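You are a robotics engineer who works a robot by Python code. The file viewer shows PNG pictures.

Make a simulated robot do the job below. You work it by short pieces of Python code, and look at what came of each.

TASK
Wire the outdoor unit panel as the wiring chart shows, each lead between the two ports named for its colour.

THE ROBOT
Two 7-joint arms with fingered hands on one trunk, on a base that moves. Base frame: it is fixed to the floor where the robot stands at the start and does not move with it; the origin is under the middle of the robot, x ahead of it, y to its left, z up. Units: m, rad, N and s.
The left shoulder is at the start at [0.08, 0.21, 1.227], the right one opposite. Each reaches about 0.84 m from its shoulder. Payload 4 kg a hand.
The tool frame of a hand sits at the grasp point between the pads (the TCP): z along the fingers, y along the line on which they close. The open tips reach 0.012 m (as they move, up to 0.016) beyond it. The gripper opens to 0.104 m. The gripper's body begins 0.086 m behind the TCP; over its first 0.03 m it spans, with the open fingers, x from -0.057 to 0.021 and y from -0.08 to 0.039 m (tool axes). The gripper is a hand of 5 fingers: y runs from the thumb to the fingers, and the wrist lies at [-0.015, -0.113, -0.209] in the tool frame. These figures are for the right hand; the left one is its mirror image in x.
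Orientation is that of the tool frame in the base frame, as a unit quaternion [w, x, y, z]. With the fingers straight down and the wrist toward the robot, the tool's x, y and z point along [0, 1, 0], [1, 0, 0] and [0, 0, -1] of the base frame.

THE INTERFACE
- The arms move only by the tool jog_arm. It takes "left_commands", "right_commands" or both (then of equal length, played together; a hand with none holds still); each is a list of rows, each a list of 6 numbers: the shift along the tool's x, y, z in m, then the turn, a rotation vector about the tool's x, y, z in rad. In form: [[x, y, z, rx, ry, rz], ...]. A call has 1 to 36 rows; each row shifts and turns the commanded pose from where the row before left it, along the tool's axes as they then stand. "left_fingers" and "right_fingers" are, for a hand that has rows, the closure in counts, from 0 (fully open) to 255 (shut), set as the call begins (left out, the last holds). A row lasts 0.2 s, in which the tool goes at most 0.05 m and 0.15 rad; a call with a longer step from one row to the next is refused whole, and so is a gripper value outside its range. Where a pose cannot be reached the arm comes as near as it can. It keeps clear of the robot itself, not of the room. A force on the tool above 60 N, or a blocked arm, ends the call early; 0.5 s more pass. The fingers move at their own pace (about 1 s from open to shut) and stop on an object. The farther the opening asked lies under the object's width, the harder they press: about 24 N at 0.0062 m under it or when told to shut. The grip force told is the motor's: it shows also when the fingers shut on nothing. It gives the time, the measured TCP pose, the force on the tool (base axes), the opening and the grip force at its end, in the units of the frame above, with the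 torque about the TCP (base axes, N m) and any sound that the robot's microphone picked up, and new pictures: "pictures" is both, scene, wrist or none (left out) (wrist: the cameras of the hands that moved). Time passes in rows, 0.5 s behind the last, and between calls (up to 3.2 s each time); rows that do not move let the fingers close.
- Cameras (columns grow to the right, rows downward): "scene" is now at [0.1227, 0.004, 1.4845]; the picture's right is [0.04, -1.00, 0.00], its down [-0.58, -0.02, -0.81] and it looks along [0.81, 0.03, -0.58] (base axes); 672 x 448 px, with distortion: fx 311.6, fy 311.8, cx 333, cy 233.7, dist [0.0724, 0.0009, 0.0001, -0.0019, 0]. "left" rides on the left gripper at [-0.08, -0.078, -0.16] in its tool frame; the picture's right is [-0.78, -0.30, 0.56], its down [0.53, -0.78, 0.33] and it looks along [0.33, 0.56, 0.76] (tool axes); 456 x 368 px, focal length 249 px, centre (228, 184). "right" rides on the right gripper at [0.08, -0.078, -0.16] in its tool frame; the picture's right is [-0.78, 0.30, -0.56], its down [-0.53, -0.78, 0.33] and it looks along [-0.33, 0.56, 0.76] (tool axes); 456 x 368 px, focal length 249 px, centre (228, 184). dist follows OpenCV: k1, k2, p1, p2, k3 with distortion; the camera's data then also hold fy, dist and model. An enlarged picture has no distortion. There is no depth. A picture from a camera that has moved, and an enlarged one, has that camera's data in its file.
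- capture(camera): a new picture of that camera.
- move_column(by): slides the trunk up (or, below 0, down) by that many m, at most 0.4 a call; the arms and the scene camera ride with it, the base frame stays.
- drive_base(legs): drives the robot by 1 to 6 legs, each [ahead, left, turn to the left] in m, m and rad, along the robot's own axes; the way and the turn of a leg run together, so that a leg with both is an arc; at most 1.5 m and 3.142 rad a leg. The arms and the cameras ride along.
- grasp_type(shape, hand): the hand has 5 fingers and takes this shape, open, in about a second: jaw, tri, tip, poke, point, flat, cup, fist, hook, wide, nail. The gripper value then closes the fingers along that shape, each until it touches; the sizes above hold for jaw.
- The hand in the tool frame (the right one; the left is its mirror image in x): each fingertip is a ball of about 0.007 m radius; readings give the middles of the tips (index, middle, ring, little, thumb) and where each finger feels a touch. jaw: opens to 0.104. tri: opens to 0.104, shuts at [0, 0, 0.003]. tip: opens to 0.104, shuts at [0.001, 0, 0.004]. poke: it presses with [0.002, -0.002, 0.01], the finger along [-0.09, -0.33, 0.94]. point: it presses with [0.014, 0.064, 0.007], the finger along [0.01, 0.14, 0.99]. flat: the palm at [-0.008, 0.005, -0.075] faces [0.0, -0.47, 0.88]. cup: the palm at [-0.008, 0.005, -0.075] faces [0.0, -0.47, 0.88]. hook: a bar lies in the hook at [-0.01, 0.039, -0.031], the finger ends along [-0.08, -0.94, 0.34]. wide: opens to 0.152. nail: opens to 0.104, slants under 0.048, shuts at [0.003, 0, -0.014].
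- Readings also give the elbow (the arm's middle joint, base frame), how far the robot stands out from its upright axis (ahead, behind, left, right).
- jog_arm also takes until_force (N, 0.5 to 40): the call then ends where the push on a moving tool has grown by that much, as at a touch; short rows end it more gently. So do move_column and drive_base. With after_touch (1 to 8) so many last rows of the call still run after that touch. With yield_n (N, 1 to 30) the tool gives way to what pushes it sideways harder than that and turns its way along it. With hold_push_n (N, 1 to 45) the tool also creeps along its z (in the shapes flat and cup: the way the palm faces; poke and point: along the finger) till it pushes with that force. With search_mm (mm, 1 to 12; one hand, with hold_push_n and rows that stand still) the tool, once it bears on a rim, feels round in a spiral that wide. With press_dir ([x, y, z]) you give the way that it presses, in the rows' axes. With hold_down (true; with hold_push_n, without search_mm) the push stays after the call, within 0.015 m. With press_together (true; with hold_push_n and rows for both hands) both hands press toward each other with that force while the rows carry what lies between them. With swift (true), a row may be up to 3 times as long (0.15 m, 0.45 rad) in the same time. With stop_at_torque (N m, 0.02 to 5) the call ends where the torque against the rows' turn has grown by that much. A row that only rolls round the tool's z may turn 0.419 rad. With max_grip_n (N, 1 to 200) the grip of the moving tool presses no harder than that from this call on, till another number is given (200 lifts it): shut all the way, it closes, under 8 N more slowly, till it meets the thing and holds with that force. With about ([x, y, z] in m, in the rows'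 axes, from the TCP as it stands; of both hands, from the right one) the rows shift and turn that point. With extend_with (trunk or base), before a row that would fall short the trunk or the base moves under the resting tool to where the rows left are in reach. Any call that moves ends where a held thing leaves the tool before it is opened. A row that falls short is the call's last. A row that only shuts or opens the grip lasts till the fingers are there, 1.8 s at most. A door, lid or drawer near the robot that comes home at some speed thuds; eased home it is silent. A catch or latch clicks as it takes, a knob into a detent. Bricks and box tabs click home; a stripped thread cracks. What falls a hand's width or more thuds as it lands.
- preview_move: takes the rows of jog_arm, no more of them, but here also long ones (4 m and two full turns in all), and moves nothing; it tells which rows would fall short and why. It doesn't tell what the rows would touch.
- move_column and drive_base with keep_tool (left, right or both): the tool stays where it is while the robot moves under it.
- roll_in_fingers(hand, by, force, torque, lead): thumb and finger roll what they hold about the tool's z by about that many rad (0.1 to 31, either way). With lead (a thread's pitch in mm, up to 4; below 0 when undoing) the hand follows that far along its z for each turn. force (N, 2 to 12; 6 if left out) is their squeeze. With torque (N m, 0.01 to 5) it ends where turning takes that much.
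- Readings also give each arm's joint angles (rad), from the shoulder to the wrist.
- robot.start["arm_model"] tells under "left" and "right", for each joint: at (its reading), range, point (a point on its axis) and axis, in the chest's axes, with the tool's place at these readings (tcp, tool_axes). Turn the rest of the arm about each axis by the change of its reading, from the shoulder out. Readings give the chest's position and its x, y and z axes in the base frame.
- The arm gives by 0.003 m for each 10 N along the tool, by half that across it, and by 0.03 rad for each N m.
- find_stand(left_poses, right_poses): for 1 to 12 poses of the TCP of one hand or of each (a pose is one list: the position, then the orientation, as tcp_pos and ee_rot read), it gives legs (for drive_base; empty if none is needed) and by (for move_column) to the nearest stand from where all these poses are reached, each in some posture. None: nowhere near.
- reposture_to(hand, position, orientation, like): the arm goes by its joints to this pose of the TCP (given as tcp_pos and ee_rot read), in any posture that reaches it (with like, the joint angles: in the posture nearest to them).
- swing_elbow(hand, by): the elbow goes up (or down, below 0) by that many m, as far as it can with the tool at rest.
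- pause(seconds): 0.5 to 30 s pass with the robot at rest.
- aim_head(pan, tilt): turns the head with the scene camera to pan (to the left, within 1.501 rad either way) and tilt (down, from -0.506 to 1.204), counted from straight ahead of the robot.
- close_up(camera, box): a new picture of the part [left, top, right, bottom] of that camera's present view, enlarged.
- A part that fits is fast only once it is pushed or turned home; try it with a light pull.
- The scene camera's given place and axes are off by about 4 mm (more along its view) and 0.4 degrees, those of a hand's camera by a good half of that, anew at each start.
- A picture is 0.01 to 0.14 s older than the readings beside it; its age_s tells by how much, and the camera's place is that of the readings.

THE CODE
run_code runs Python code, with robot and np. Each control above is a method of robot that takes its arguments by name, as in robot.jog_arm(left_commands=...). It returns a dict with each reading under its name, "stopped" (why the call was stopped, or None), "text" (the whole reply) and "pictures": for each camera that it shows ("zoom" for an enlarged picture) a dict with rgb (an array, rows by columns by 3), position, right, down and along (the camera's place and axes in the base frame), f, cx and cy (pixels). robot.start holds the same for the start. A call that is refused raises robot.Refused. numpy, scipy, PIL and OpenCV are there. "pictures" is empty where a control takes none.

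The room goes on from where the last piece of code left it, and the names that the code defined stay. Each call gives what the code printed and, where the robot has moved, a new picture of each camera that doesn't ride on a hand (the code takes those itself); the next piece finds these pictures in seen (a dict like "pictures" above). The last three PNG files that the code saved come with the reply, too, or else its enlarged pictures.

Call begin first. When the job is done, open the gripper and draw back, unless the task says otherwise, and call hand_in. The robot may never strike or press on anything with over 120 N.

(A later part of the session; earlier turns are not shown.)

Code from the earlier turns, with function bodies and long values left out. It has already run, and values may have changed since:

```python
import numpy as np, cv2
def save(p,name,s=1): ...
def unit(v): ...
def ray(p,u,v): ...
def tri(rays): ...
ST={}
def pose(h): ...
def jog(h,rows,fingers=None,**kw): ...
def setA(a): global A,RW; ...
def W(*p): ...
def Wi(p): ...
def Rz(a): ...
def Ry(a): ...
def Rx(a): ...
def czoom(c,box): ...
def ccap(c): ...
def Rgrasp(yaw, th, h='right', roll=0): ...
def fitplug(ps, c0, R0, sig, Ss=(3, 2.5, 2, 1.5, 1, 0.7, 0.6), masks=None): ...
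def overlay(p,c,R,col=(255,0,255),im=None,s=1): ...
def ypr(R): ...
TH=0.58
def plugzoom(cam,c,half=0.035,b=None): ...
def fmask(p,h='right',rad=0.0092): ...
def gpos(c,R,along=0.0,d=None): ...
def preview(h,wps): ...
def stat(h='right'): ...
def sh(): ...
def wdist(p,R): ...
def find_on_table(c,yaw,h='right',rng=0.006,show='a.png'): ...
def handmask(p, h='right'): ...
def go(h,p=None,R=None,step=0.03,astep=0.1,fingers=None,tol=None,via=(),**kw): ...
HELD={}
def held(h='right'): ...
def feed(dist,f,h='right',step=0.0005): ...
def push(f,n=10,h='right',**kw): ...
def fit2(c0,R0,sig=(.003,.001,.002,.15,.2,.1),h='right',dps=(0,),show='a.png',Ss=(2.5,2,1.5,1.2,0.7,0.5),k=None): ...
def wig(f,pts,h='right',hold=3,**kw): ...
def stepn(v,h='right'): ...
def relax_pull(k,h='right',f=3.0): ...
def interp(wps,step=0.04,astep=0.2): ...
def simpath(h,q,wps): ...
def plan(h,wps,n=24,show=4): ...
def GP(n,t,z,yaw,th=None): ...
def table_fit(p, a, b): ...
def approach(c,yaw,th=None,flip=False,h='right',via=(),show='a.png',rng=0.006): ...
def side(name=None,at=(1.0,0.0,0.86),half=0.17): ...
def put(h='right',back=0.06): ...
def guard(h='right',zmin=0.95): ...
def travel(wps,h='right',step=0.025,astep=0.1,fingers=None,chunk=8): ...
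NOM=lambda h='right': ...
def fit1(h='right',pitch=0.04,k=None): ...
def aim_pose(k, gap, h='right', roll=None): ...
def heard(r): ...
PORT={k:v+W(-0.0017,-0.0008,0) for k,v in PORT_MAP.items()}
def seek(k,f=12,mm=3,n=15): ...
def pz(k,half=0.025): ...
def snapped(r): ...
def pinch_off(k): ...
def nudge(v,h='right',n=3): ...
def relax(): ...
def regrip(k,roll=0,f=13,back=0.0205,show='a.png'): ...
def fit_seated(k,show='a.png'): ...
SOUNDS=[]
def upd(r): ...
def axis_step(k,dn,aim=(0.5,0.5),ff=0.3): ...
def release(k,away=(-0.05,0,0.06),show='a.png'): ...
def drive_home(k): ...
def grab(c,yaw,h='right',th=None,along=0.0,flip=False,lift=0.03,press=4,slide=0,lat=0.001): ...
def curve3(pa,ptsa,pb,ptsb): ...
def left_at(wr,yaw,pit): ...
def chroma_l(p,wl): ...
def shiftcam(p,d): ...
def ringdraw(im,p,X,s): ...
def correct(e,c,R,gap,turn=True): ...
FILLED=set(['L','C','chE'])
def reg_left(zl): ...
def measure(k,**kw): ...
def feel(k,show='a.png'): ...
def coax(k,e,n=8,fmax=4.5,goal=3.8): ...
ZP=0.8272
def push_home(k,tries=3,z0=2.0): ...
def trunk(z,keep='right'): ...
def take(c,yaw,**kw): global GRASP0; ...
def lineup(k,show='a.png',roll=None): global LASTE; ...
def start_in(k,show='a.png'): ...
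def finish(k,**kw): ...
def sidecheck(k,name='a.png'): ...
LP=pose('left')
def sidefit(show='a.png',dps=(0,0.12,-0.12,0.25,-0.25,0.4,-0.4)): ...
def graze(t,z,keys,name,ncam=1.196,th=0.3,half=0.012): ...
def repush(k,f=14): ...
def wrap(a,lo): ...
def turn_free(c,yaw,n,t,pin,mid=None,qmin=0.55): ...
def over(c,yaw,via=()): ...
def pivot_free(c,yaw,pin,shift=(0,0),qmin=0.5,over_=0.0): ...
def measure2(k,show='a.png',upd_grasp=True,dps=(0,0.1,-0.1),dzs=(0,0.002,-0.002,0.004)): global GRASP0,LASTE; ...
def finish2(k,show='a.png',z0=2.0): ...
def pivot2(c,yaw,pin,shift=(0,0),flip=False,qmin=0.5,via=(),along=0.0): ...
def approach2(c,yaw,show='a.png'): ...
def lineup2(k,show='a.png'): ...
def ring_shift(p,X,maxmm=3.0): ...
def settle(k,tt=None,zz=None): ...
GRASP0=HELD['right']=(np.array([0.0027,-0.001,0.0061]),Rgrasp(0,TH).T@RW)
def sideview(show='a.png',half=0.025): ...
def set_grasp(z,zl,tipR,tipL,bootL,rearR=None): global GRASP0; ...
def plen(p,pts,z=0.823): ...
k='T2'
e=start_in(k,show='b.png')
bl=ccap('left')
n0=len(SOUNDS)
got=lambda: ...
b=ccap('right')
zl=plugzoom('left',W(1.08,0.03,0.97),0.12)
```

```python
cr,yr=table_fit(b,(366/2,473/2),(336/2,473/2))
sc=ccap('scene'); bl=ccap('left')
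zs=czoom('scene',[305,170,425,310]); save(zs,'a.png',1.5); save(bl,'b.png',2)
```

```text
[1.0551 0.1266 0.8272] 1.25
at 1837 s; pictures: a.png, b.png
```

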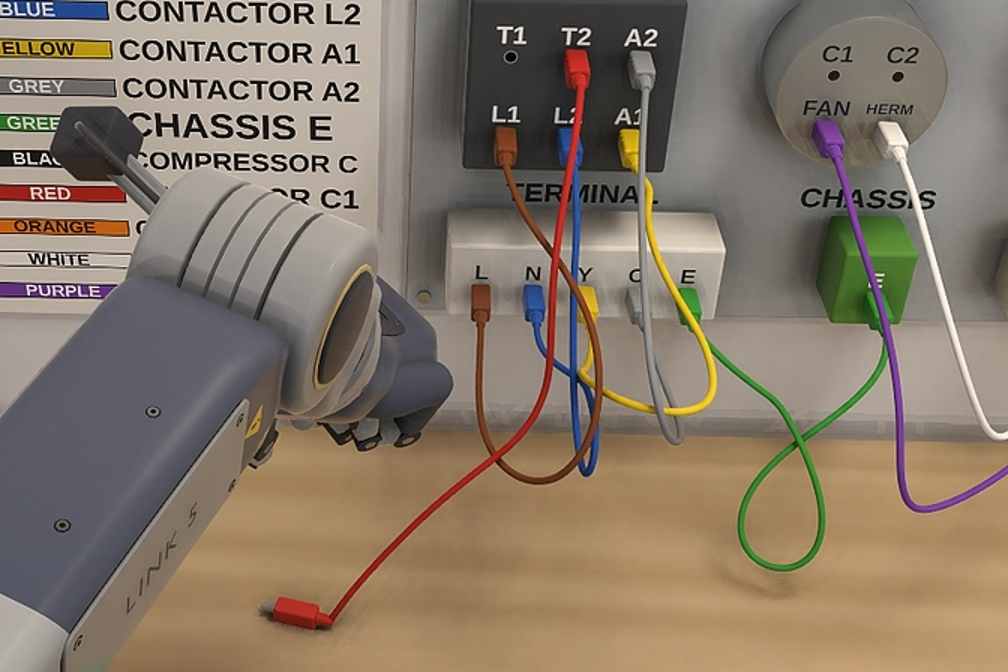

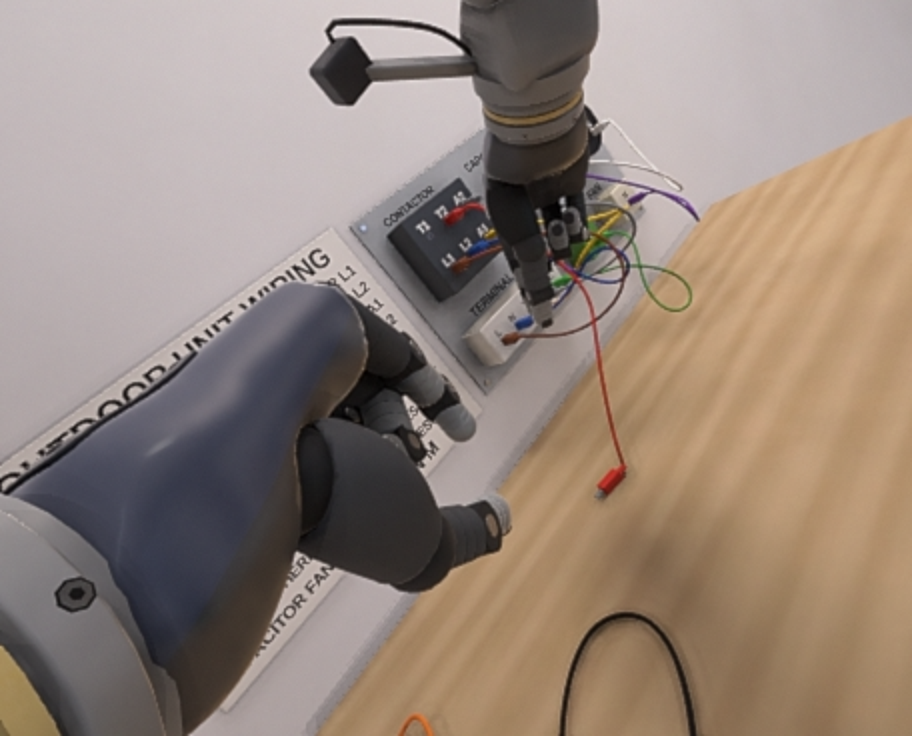

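```python
X=curve3(bl,[(u/2,v/2) for u,v in [(622,463),(615,435),(607,400),(601,365),(595,325),(588,290),(570,268)]],zs,[(u/1.5,v/1.5) for u,v in [(331,619),(360,583),(410,527),(460,484),(500,454),(535,415),(548,370),(553,280),(565,210),(578,150)]])
R_=Rgrasp(yr,TH); g=gpos(cr,R_)
for x in X: print((R_.T@(x-g)*1000).round(0), 'plug frame',((RW@Rz(yr)).T@(x-cr)*1000).round(0))
print(np.array(ST['right_fingertips'])*1000)
```

```text
(311.0, 231.5) [1.0493 0.1069 0.8332] 0.0
(307.5, 217.5) [1.049  0.093  0.8587] 0.0001
(303.5, 200.0) [1.0485 0.0747 0.8896] 0.0
(300.5, 182.5) [1.046  0.0561 0.9199] 0.0001
(297.5, 162.5) [1.0507 0.0268 0.9503] 0.0
(294.0, 145.0) [1.0531 0.0039 0.9799] 0.0001
(285.0, 134.0) [ 1.0665 -0.0069  1.0062] 0.0
[-15.   1. -10.] plug frame [-21.  -1.   6.]
[-13.   5. -39.] plug frame [-34.  -5.  31.]
[-10.  10. -74.] plug frame [-51. -10.  62.]
[  -9.   14. -110.] plug frame [-70. -14.  93.]
[ -14.   28. -150.] plug frame [-96. -28. 123.]
[ -16.   37. -186.] plug frame [-117.  -37.  153.]
[  -6.   53. -211.] plug frame [-123.  -53.  179.]
[[  0.1  15.4   5.1]
 [ -8.8  -4.2 -46.9]
 [-24.7  -7.5 -55.3]
 [-35.8  -7.9 -61.9]
 [  0.5 -18.    3.4]]
at 1837 s; pictures: none, as the robot has not moved
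```

```python
travel([(W(0.70,0.36,1.06),LP[1])],h='left')
travel([GP(1.0,0.17,1.04,1.1,0.0)])
upd(robot.move_column(by=-0.08))
th0=-0.28
R_=Rgrasp(yr,th0); g=gpos(cr,R_)
wps=[(g+W(0.015,0.05,0.07),R_),(g-0.05*R_[:,2],R_)]
tx=preview('right',wps+[(g,R_),GP(1.05,0.11,0.833,0.7,0.1),GP(1.05,0.10,0.833,0.1)]); print(tx[:200])
if tx.startswith('every') and travel(wps,step=0.012,fingers=195):
    go('right',g-0.03*R_[:,2]-0.01*R_[:,1],R_,step=0.01)
    c1,y1,q1,im1=find_on_table(cr,yr,'right',rng=0.006,show=None)
    R_=Rgrasp(y1,th0); g=gpos(c1,R_); go('right',g-0.015*R_[:,2]-0.002*R_[:,1],R_,step=0.008)
    c,yaw,q,im2=find_on_table(c1,y1,'right',rng=0.003,show=None); save(np.concatenate([im1,im2],1),'a.png'); stat()
    save(plugzoom('left',c+[0,0,0.05],0.1),'b.png',1.5)
```

```text
travel: err 0.0027 0.003 lowest elbow 0.9975
travel: err 0.0024 0.005 lowest elbow 1.2032
every row is in reach
right fingertips at the last pose, as now bent (base frame): [[1.022, 0.272, 0.829], [0.982, 0.281, 0.867], [0.964, 0.278, 0.865], [0.952, 0.276, 0.865], [1.012, 0.303, 0.831]]
travel: err 0.0017 0.008 lowest elbow 1.0824
fit [1.0559 0.1292 0.8271] yaw 1.321 q 0.65
fit [1.0566 0.1273 0.8271] yaw 1.311 q 0.68
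tcp [1.0567 0.1365 0.8468] q [-0.24  1.23  1.42  1.   -1.69 -0.98  0.36] elbow [0.656 0.216 1.065] w 0.0265 F 0.0 t 1849.4
at 1849 s; pictures: scene, a.png, b.png
```

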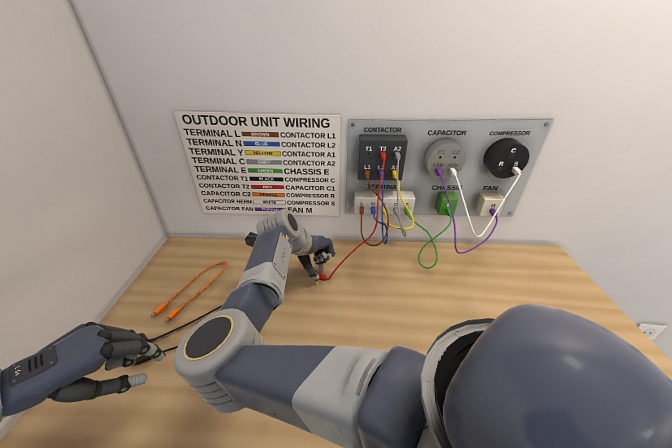

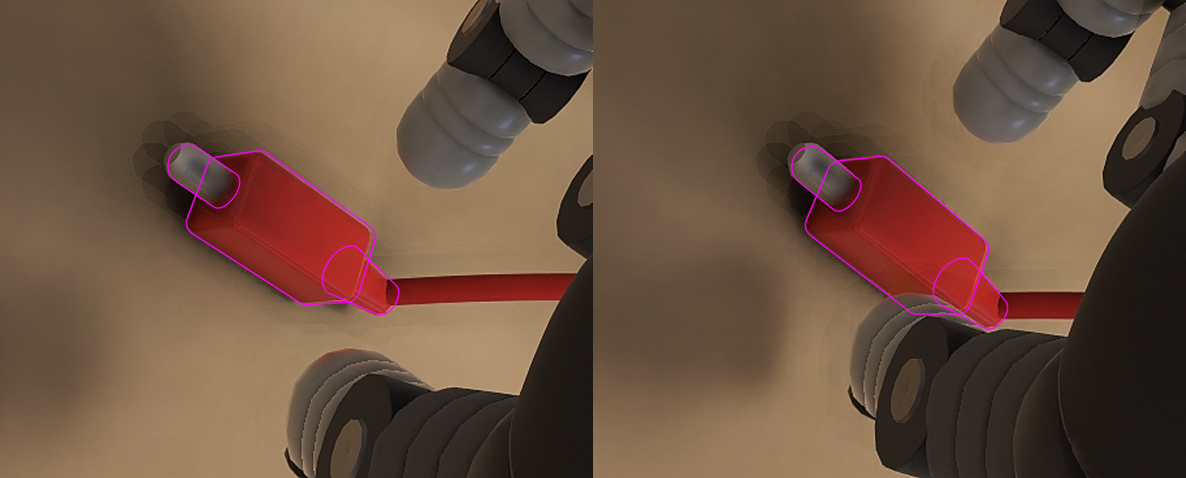

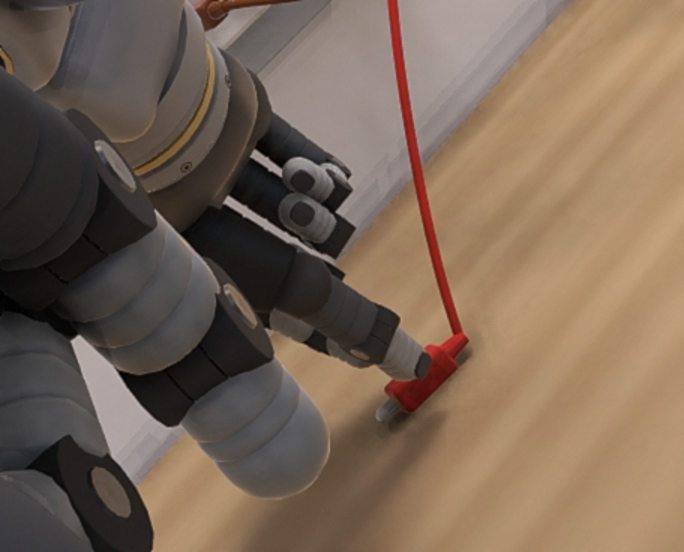

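```python
def tilt_over(yaw0,th0,yaw1,shift=(0,0),n=8):
    global GRASP0
    tp,tR=pose('right'); ft=np.array(ST['right_fingertips']); bl_=(ft[0]+ft[4])/2; B=tp+tR@bl_
    c0=tp+tR@HELD['right'][0]; al=(RW@Rz(yaw0)).T@(c0-B); print('ball',Wi(B),'plug from pinch',(al*1000).round(1))
    wps=[]
    for s in np.linspace(0,1,n+1)[1:]:
        R=Rgrasp(yaw0+s*(yaw1-yaw0),th0+s*(TH-th0)); wps.append((B+W(shift[0]*s,shift[1]*s,0.0008)-R@bl_,R))
    ok=travel(wps,step=0.01,astep=0.05,chunk=12)
    print('F',Wi(ST['right_wrist_force']).round(1))
    if ok:
        dn=[float(x) for x in pose('right')[1].T@[0,0,-1.]]
        jog('right',[[0.]*6]*6,hold_push_n=3,press_dir=dn)
        tp,tR=pose('right'); ft=np.array(ST['right_fingertips']); B=tp+tR@((ft[0]+ft[4])/2); Rp=RW@Rz(yaw1); c=B+Rp@al; c[2]=ZP
        GRASP0=HELD['right']=(tR.T@(c-tp),tR.T@Rp); print('held',(GRASP0[0]*1000).round(1),'z',tp[2],'w',ST['right_gripper_width'])
    return ok
ok=grab(c,yaw,th=th0,along=-0.003,press=0,lift=0)
if ok:
    ok=tilt_over(yaw,th0,0.15,shift=(0.0,-0.015))
    cc,Rp=held('right'); z=plugzoom('right',cc,0.03); save(overlay(z,cc,Rp,s=1.5),'a.png'); save(plugzoom('left',cc+[0,0,0.03],0.08),'b.png',1.5)
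```

```text
touch at [1.0571 0.1245 0.8318] aim [1.057  0.1251 0.833 ]
z 0.8316 w 0.0121 in hand [0.0038 0.001  0.0036] Fz 0.2
ball [1.0579 0.1235 0.829 ] plug from pinch [ 3.3  0.  -1.8]
travel: err 0.0052 0.006 lowest elbow 1.0064
F [0.5 0.8 4.3]
held [-1.3  1.7 10. ] z 0.8362 w 0.0062
at 1865 s; pictures: scene, a.png, b.png
```

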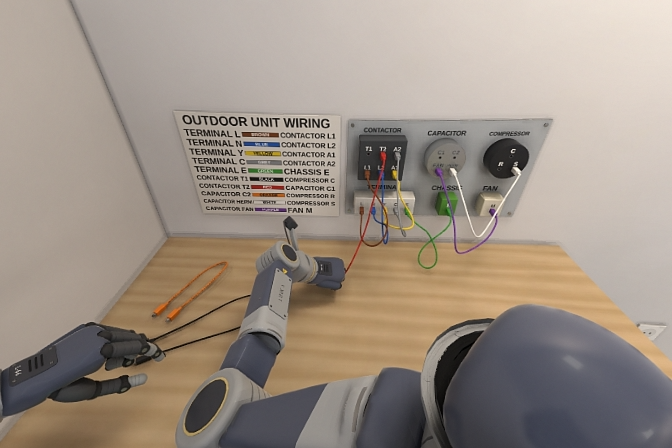

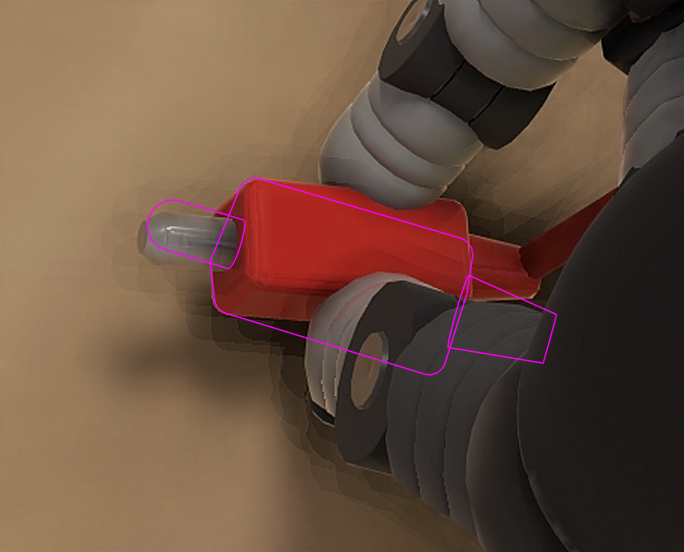

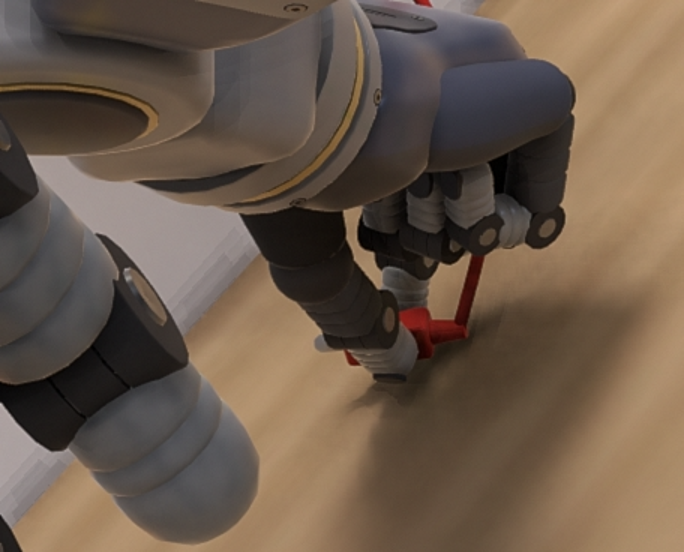

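```python
dn=[float(x) for x in pose('right')[1].T@[0,0,-1.]]
jog('right',[[0.]*6]*3,fingers=255,max_grip_n=5); print(ST['right_gripper_force'],ST['right_gripper_width'],pose('right')[0][2])
jog('right',[[0.]*6]*12,hold_push_n=4,press_dir=dn); print(ST['right_gripper_force'],ST['right_gripper_width'],pose('right')[0][2],Wi(ST['right_wrist_force']))
cc,Rp=held('right'); cc[2]=ZP; z=plugzoom('right',cc,0.03); save(overlay(z,cc,Rp,s=1.5),'a.png'); save(plugzoom('left',cc+[0,0,0.01],0.04),'b.png',1.5)
```

```text
3.0 0.0051 0.8346
4.9 0.0048 0.8322 [-1.3326 -0.0639  4.    ]
at 1869 s; pictures: scene, a.png, b.png
```

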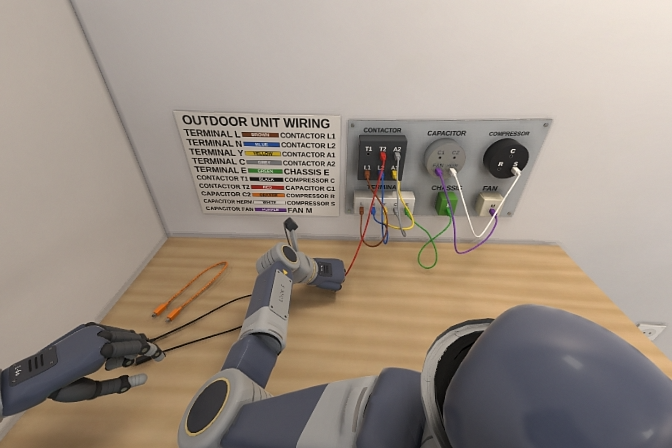

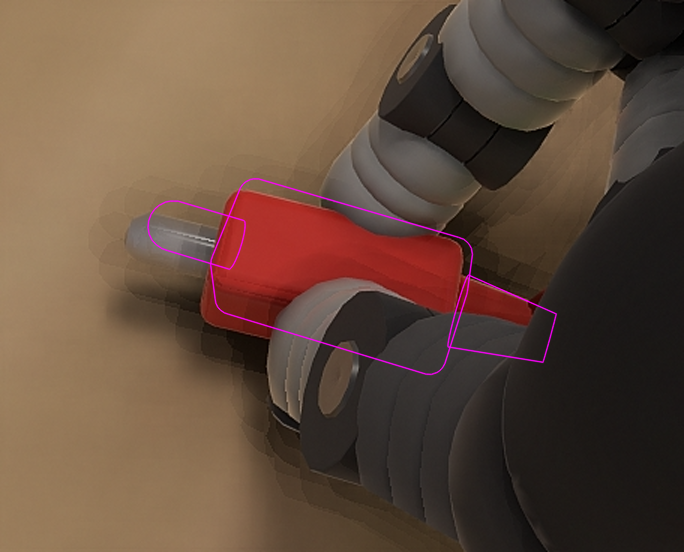

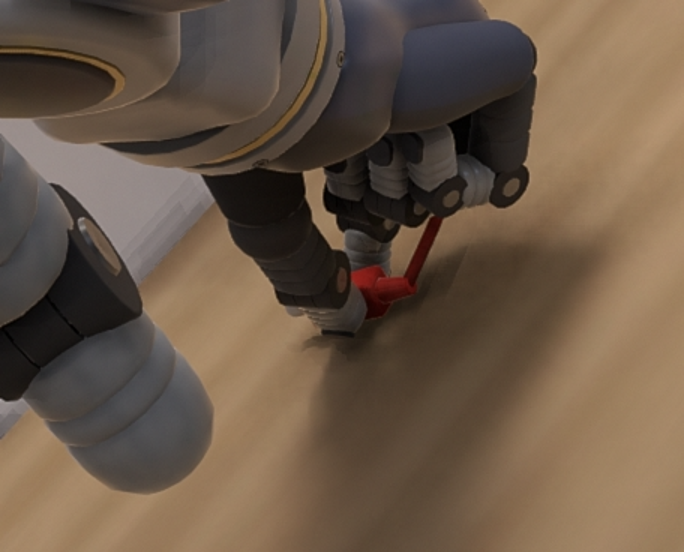

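```python
nudge((0,0,0.0015)); jog('right',[[0.]*6]*4,fingers=213,max_grip_n=200); print(ST['right_gripper_width'],pose('right')[0][2],Wi(ST['right_wrist_force']))
c,yaw,q,im=find_on_table(cc,0.2,'right',rng=0.005,show=None); save(im,'a.png',1.2); save(plugzoom('left',cc+[0,0,0.01],0.04),'b.png',1.5)
tp,tR=pose('right'); print('in hand',(tR.T@(c-tp)*1000).round(1))
```

```text
0.0171 0.8313 [0.4648 0.3224 1.3   ]
fit [1.0535 0.1063 0.8272] yaw 0.338 q 0.4
in hand [-3.9  6.5  2.4]
at 1872 s; pictures: scene, a.png, b.png
```

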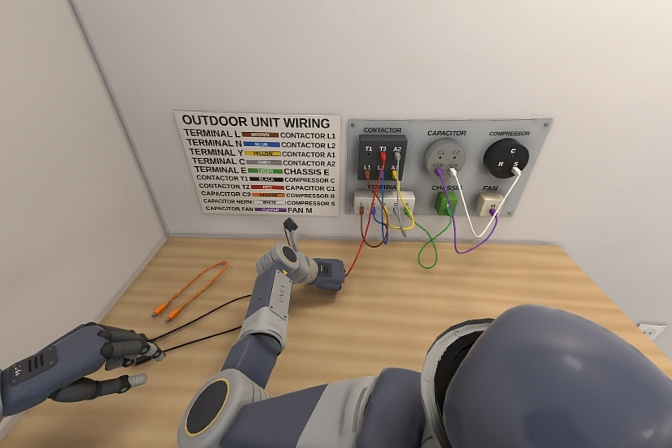

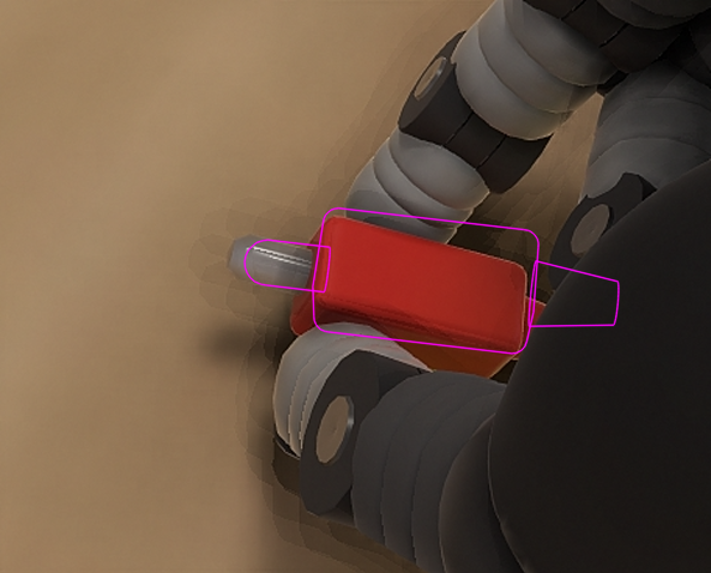

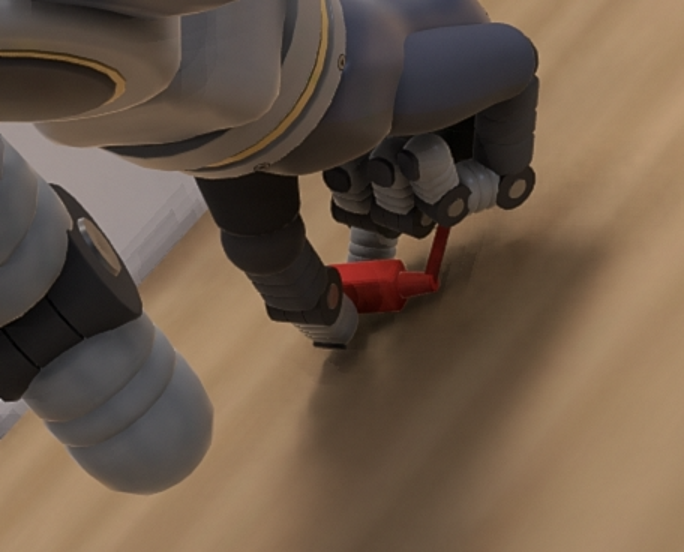

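```python
def freefit(c0,yaw0,show='a.png',pits=(0,0.2,0.4,0.6,-0.2),dzs=(0,0.004,0.008),rolls=(0,0.4,-0.4),useleft=True):
    z=plugzoom('right',c0,0.03); zl=plugzoom('left',c0,0.03)
    m=fmask(z,'right',0.0078)|handmask(z); ml=fmask(zl,'right',0.0088)
    z['chr']=chroma_l(z,0.05); zl['chr']=chroma_l(zl,0.12); fs=[]; rr=unit(z['position']-c0)
    for dz in dzs:
        for p_ in pits:
            for ro in rolls:
                fs.append(fitplug([z,zl] if useleft else [z],c0+rr*dz,RW@Rz(yaw0)@Ry(-p_)@Rx(ro),[.004,.004,.004,.3,.3,.2],Ss=(5,4,3,2,1.2,0.7,0.5),masks=[m,ml]))
    fs.sort(key=lambda f:-f[2])
    for c,R,q in fs[:4][::-1]: print(Wi(c).round(4),ypr(R).round(2),round(q,2))
    save(np.concatenate([overlay(z,c,R,s=1.5),overlay(zl,c,R,s=1.5)],1),show); return c,R
c_,Rp_=freefit(c+W(0.001,0.002,0),0.25)
tp,tR=pose('right'); ft=np.array(ST['right_fingertips']); print([Wi(tp+tR@ft[i]).round(4) for i in (0,4)], ST.get('right_finger_touch'))
```

```text
[1.053  0.1113 0.8324] [ 0.31  0.24 -0.21] 0.38
[1.053  0.1114 0.8325] [ 0.3   0.22 -0.21] 0.38
[1.053  0.1114 0.8324] [ 0.3   0.23 -0.22] 0.38
[1.053  0.1114 0.8325] [ 0.3   0.23 -0.21] 0.39
[array([1.0588, 0.1009, 0.8289]), array([1.0548, 0.1259, 0.8303])] None
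at 1872 s; pictures: a.png
```

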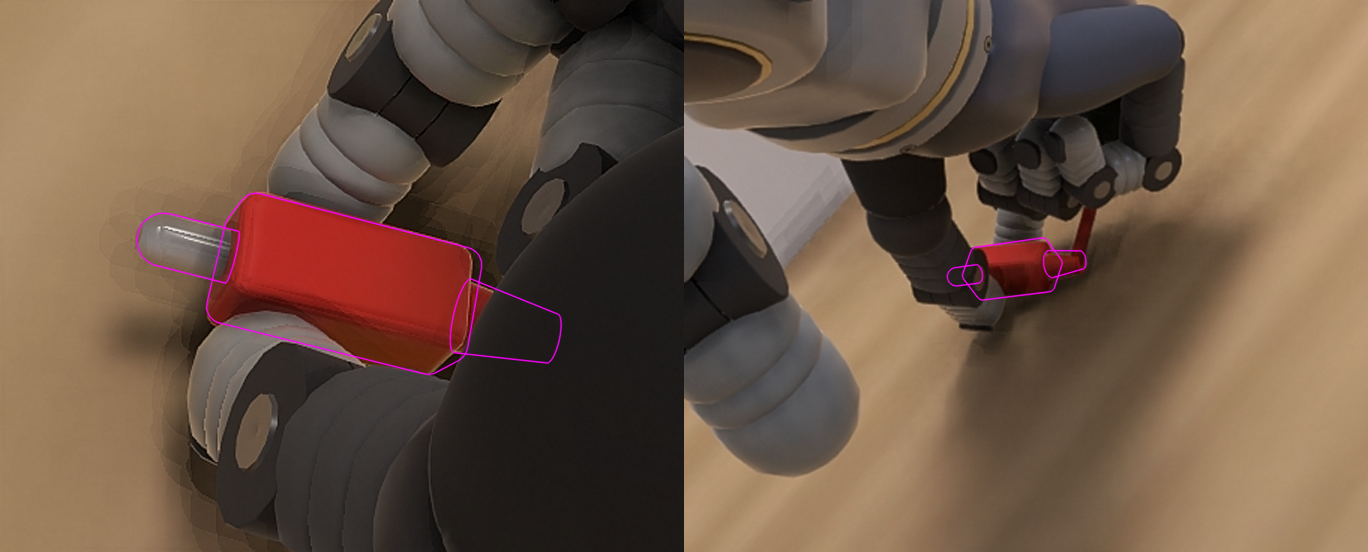

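```python
jog('right',[[0.]*6]*4,fingers=190); print(ST['right_gripper_width'])
c_,Rp_=freefit(np.r_[c_[:2],ZP]+W(-0.003,-0.004,0),0.4,pits=(0,0.2,-0.15),dzs=(0,0.004))
save(plugzoom('left',c_+[0,0,0.03],0.08),'b.png',1.5)
```

```text
0.0237
[1.0506 0.1092 0.8313] [0.37 0.3  0.23] 0.29
[1.0506 0.1092 0.8313] [0.37 0.3  0.24] 0.29
[1.0506 0.1092 0.8313] [0.37 0.3  0.23] 0.3
[1.0506 0.1092 0.8313] [0.37 0.3  0.23] 0.31
at 1874 s; pictures: scene, a.png, b.png
```

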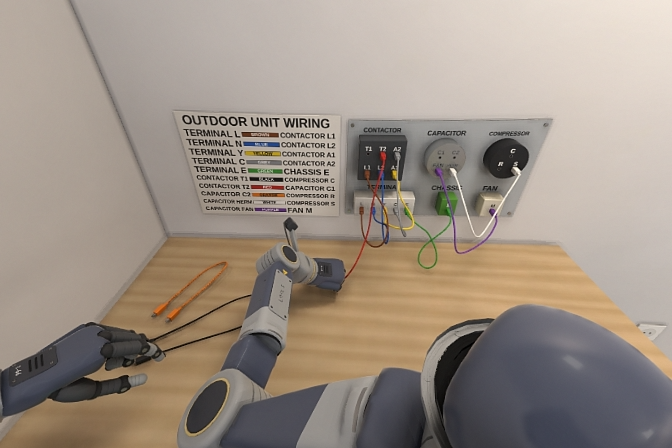

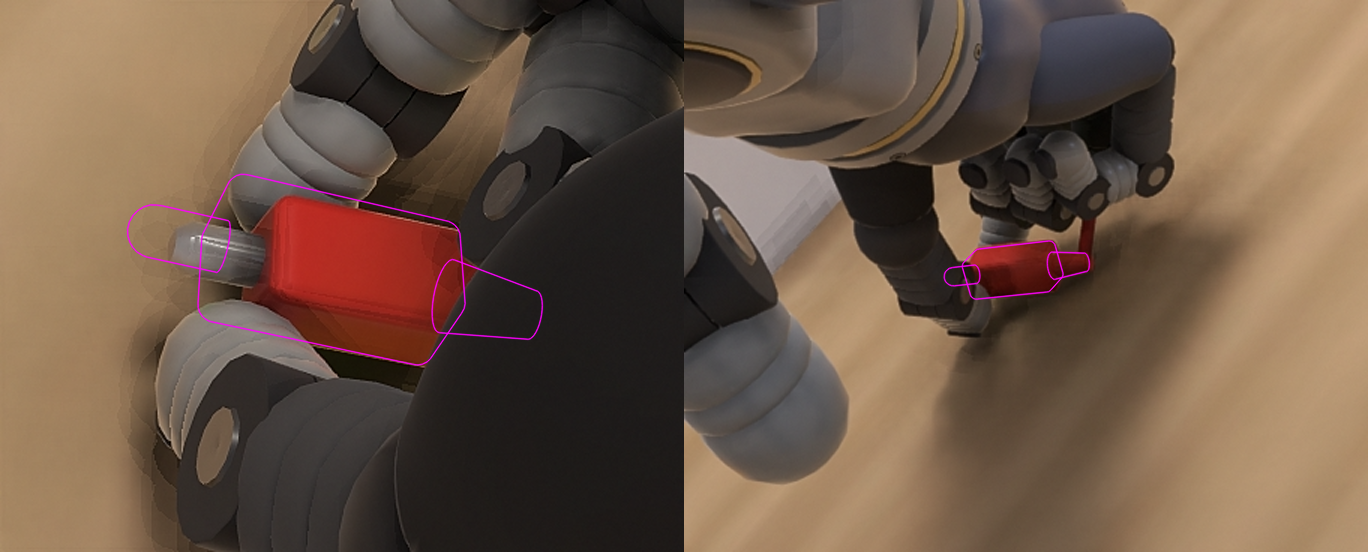

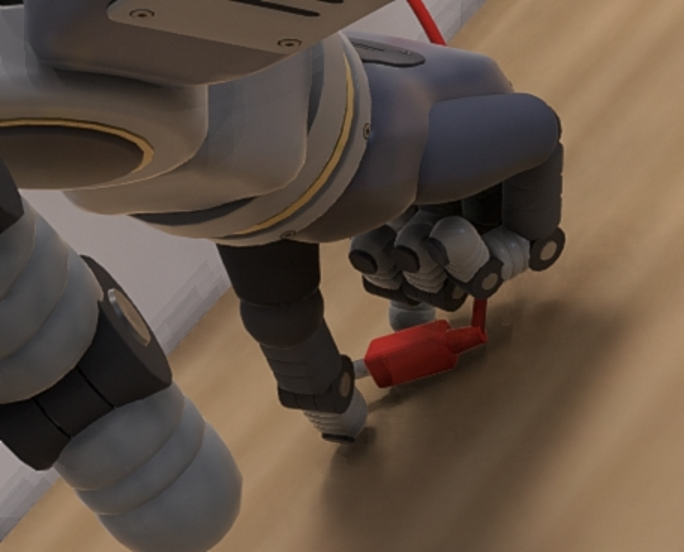

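```python
jog('right',[[0.]*6]*2,fingers=175)
travel([GP(1.06,0.125,0.855,0.3,0.35),GP(1.05,0.15,0.89,0.8,-0.05),GP(1.05,0.17,0.91,1.1,-0.25)],step=0.008,astep=0.06); stat()
b=ccap('right'); save(b,'a.png',2); save(plugzoom('left',W(1.05,0.1,0.86),0.08),'b.png',1.5)
```

```text
travel: err 0.0028 0.007 lowest elbow 1.0545
tcp [1.05   0.1721 0.9082] q [-0.23  1.35  1.33  0.86 -1.84 -1.23  0.66] elbow [0.666 0.221 1.101] w 0.0347 F 0.0 t 1881.3
at 1881 s; pictures: scene, a.png, b.png
```

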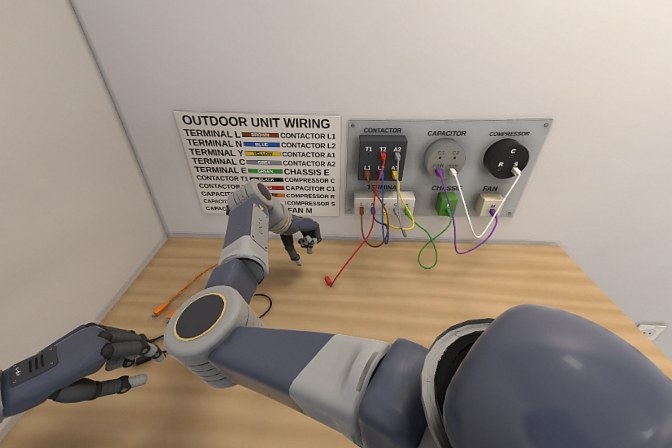

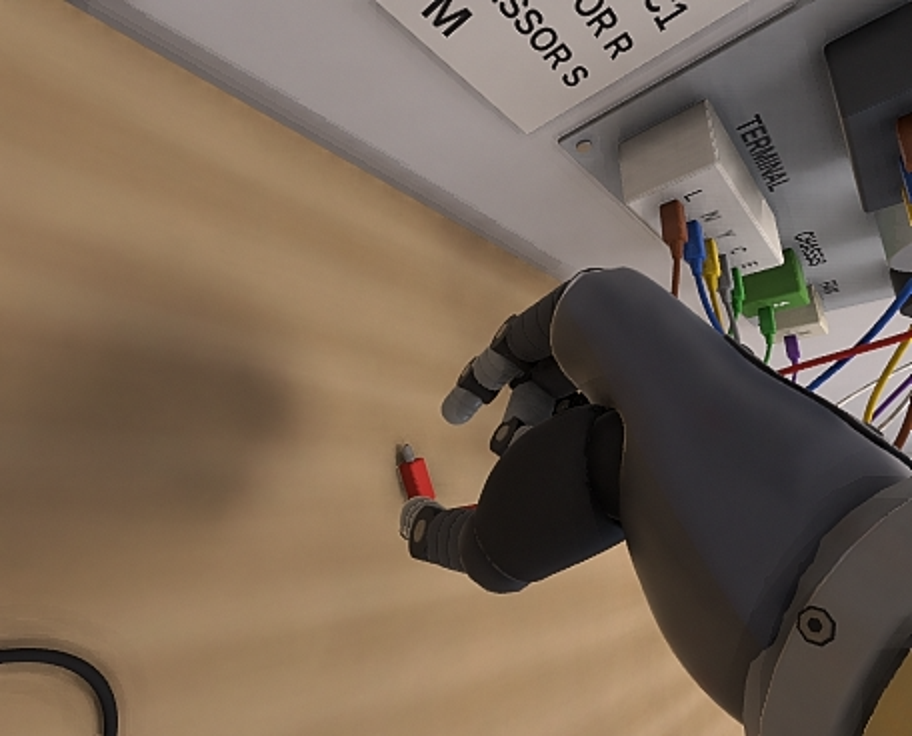

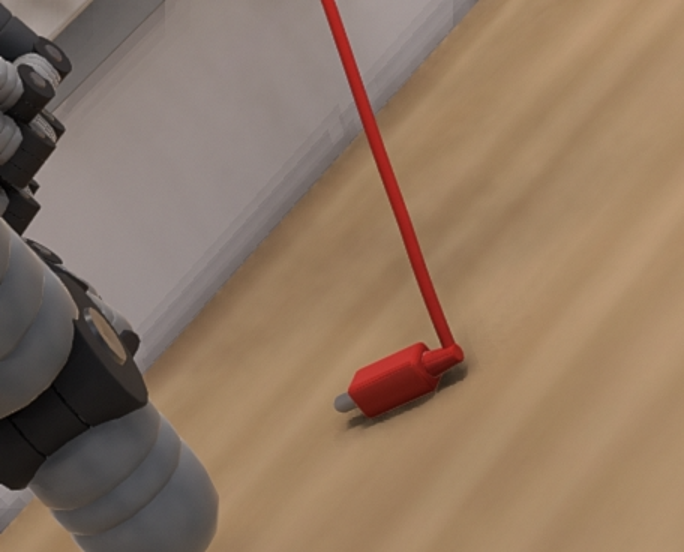

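```python
bl=plugzoom('left',W(1.05,0.1,0.86),0.08)
c0,err=tri([ray(b,417/2,481/2),ray(bl,393/1.5,380/1.5)]); print(Wi(c0),err)
th0=-0.1; R_=Rgrasp(0.3,th0); g=gpos(np.r_[c0[:2],ZP],R_)
wps=[(g+W(0.02,0.04,0.06),R_),(g+W(0.008,0.012,0.035),R_)]
tx=preview('right',wps+[(g,R_)]); print(tx[:100],wdist(g,R_))
if tx.startswith('every') and travel(wps,step=0.01,astep=0.07,fingers=195):
    c_,Rp_=freefit(c0,0.3,pits=(0,0.2),dzs=(0,),rolls=(0,0.4,-0.4)); stat()
```

```text
[1.0458 0.1116 0.8284] [0.0007153779637541208, 0.0007153779637540697]
every row is in reach
right fingertips at the last pose, as now bent (base frame): [[1.02, 0.274, 0. 0.5707352016765826
travel: err 0.0015 0.007 lowest elbow 1.0971
[1.0463 0.1098 0.8282] [ 0.41  0.01 -0.07] 0.62
[1.0463 0.1098 0.8282] [ 0.41  0.01 -0.07] 0.62
[1.0463 0.1098 0.8282] [ 0.41  0.01 -0.07] 0.62
[1.0461 0.1099 0.8279] [ 0.39 -0.01  0.12] 0.66
tcp [1.0539 0.1222 0.8679] q [ 0.05  1.34  1.3   0.48 -1.87 -1.55  1.53] elbow [0.727 0.171 1.097] w 0.0242 F 0.0 t 1886.3
at 1886 s; pictures: scene, a.png
```

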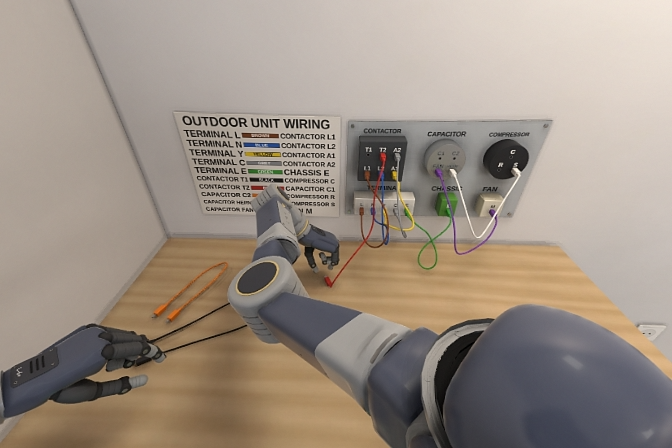

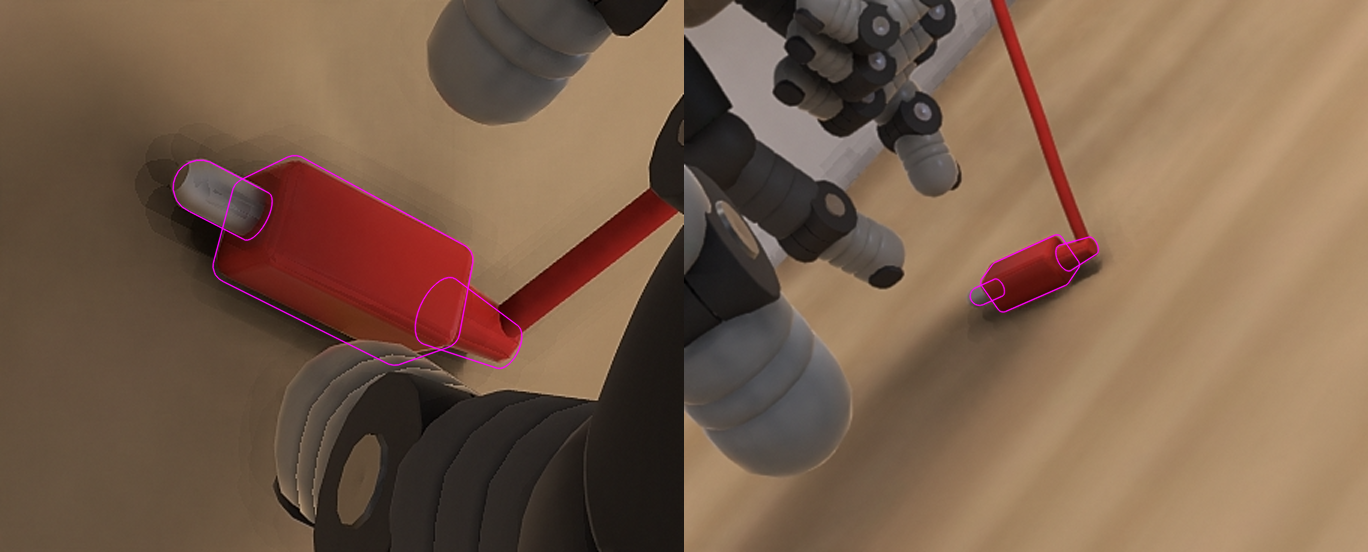

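```python
c=np.r_[c_[:2],ZP]; yaw=ypr(Rp_)[0]
R_=Rgrasp(yaw,th0); g=gpos(c,R_); go('right',g+W(0.006,0.002,0.014),R_,step=0.006,fingers=200)
c,yaw,q,im=find_on_table(c,yaw,'right',rng=0.003,show=None); save(im,'c.png')
ok=grab(c,yaw,th=th0,along=-0.002,press=0,lift=0)
def set_tilt(yaw0,th0,yaw1,th1,shift=(0,0),dz=0.0,n=8):
    tp,tR=pose('right'); ft=np.array(ST['right_fingertips']); bl_=(ft[0]+ft[4])/2; B=tp+tR@bl_; wps=[]
    for s in np.linspace(0,1,n+1)[1:]:
        R=Rgrasp(yaw0+s*(yaw1-yaw0),th0+s*(th1-th0)); wps.append((B+W(shift[0]*s,shift[1]*s,dz*min(1,2*s))-R@bl_,R))
    return travel(wps,step=0.01,astep=0.05,chunk=12)
def press_dn(f,n=10):
    dn=[float(x) for x in pose('right')[1].T@[0,0,-1.]]
    jog('right',[[0.]*6]*n,hold_push_n=f,press_dir=dn); tp,tR=pose('right'); ft=np.array(ST['right_fingertips'])
    print('press',f,'tips z',[(tp+tR@ft[i])[2].round(4) for i in (0,4)],'g',ST['right_gripper_force'],'F',Wi(ST['right_wrist_force']).round(1))
def pinch_pt():
    tp,tR=pose('right'); ft=np.array(ST['right_fingertips']); return tp+tR@((ft[0]+ft[4])/2)
if ok:
    go('right',pose('right')[0]+[0,0,0.004],step=0.004)
    set_tilt(yaw,th0,0.35,0.72,shift=(0.03,-0.015),dz=0.004)
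    press_dn(9,14)
    c_,Rp_=freefit(pinch_pt()+RW@Rz(0.35)@[0.002,0,-0.001],0.35,pits=(0,0.2,0.4),dzs=(0,),rolls=(0,))
    save(plugzoom('left',c_+[0,0,0.03],0.08),'b.png',1.3)
```

```text
fit [1.0458 0.1083 0.8272] yaw 0.393 q 0.59
touch at [1.0437 0.1054 0.8319] aim [1.0447 0.1068 0.833 ]
z 0.8323 w 0.0078 in hand [0.0034 0.0001 0.0048] Fz 0.0
STOPPED: stopped in row 4 (right hand): the held thing left the tool; the commanded pose is now the measured one
press 9 tips z [np.float64(0.8375), np.float64(0.8314)] g 23.7 F [ 1.6 -2.8  7.9]
[1.0611 0.0927 0.835 ] [0.38 0.06 0.05] 0.04
[1.0542 0.0964 0.834 ] [0.37 0.38 0.01] 0.06
[1.059  0.096  0.8336] [ 0.39 -0.25  0.03] 0.08
at 1902 s; pictures: scene, c.png, a.png, b.png
```

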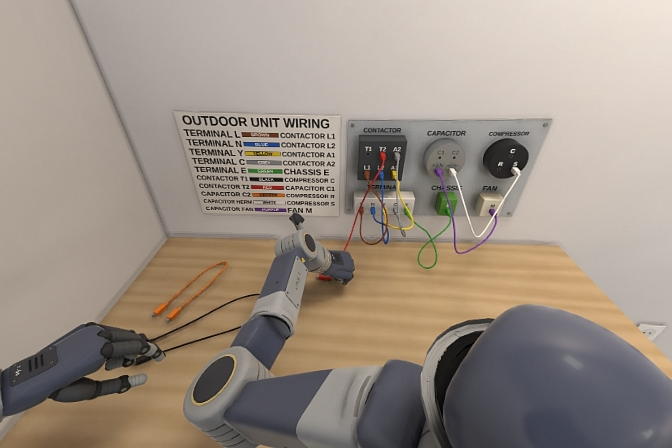

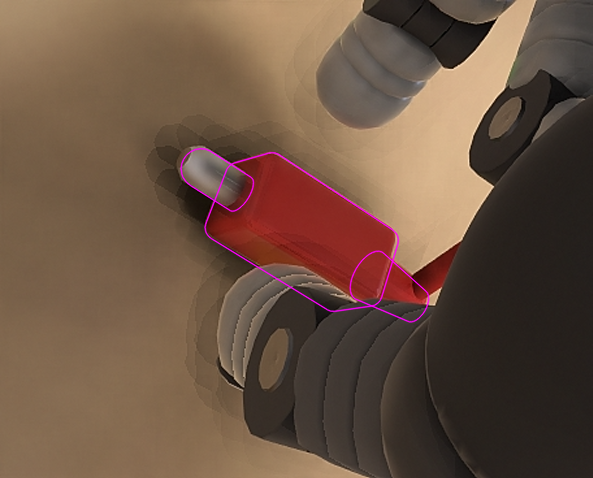

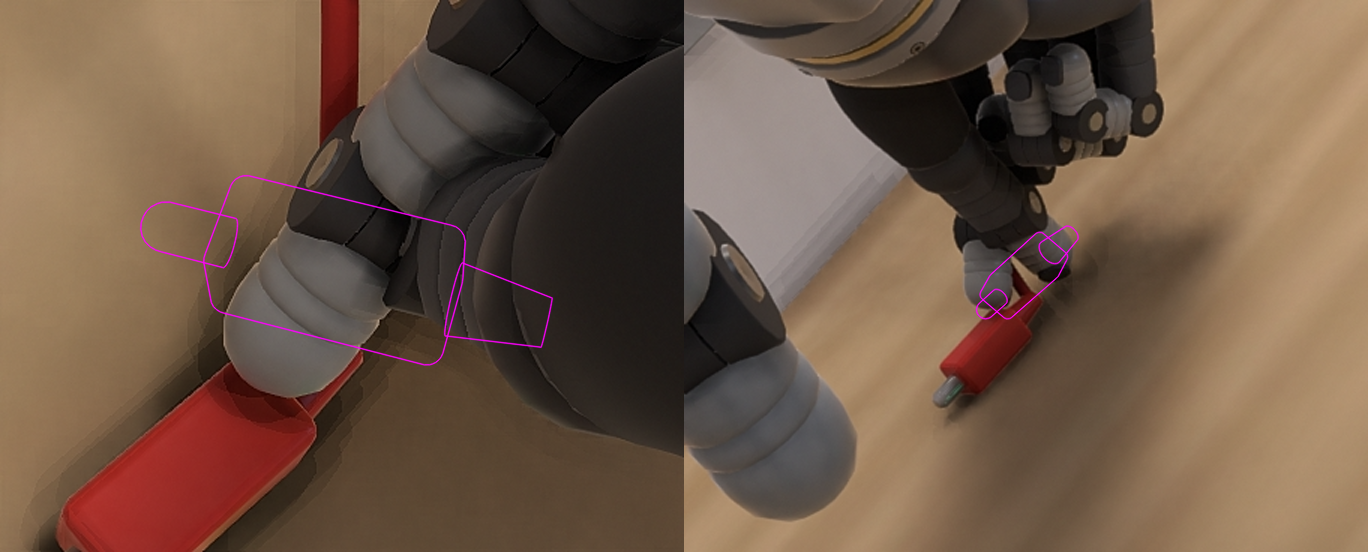

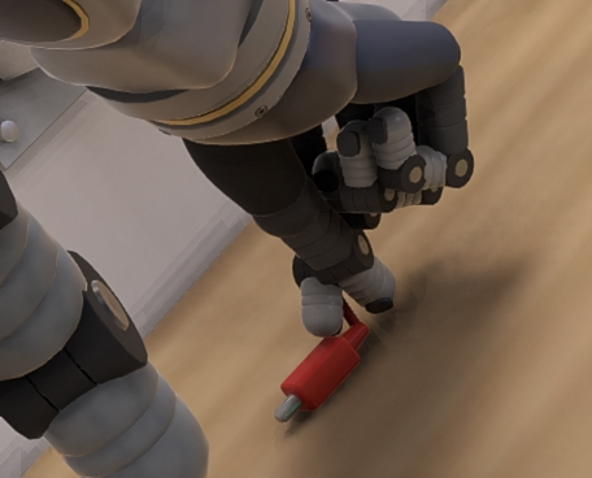

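```python
go('right',pose('right')[0]+[0,0,0.015],step=0.006); jog('right',[[0.]*6]*3,fingers=190)
travel([GP(1.06,0.14,0.885,0.7,0.0),GP(1.055,0.17,0.91,1.2,-0.25)],step=0.008,astep=0.06); stat()
b=ccap('right'); save(b,'a.png',2); bl=plugzoom('left',W(1.05,0.1,0.86),0.08); save(bl,'b.png',1.5)
```

```text
off target right 0.0061 0
travel: err 0.0026 0.006 lowest elbow 1.0706
tcp [1.0576 0.1702 0.9097] q [-0.23  1.33  1.27  0.9  -1.73 -1.2   0.52] elbow [0.665 0.217 1.09 ] w 0.0276 F 0.1 t 1911.8
at 1912 s; pictures: scene, a.png, b.png
```

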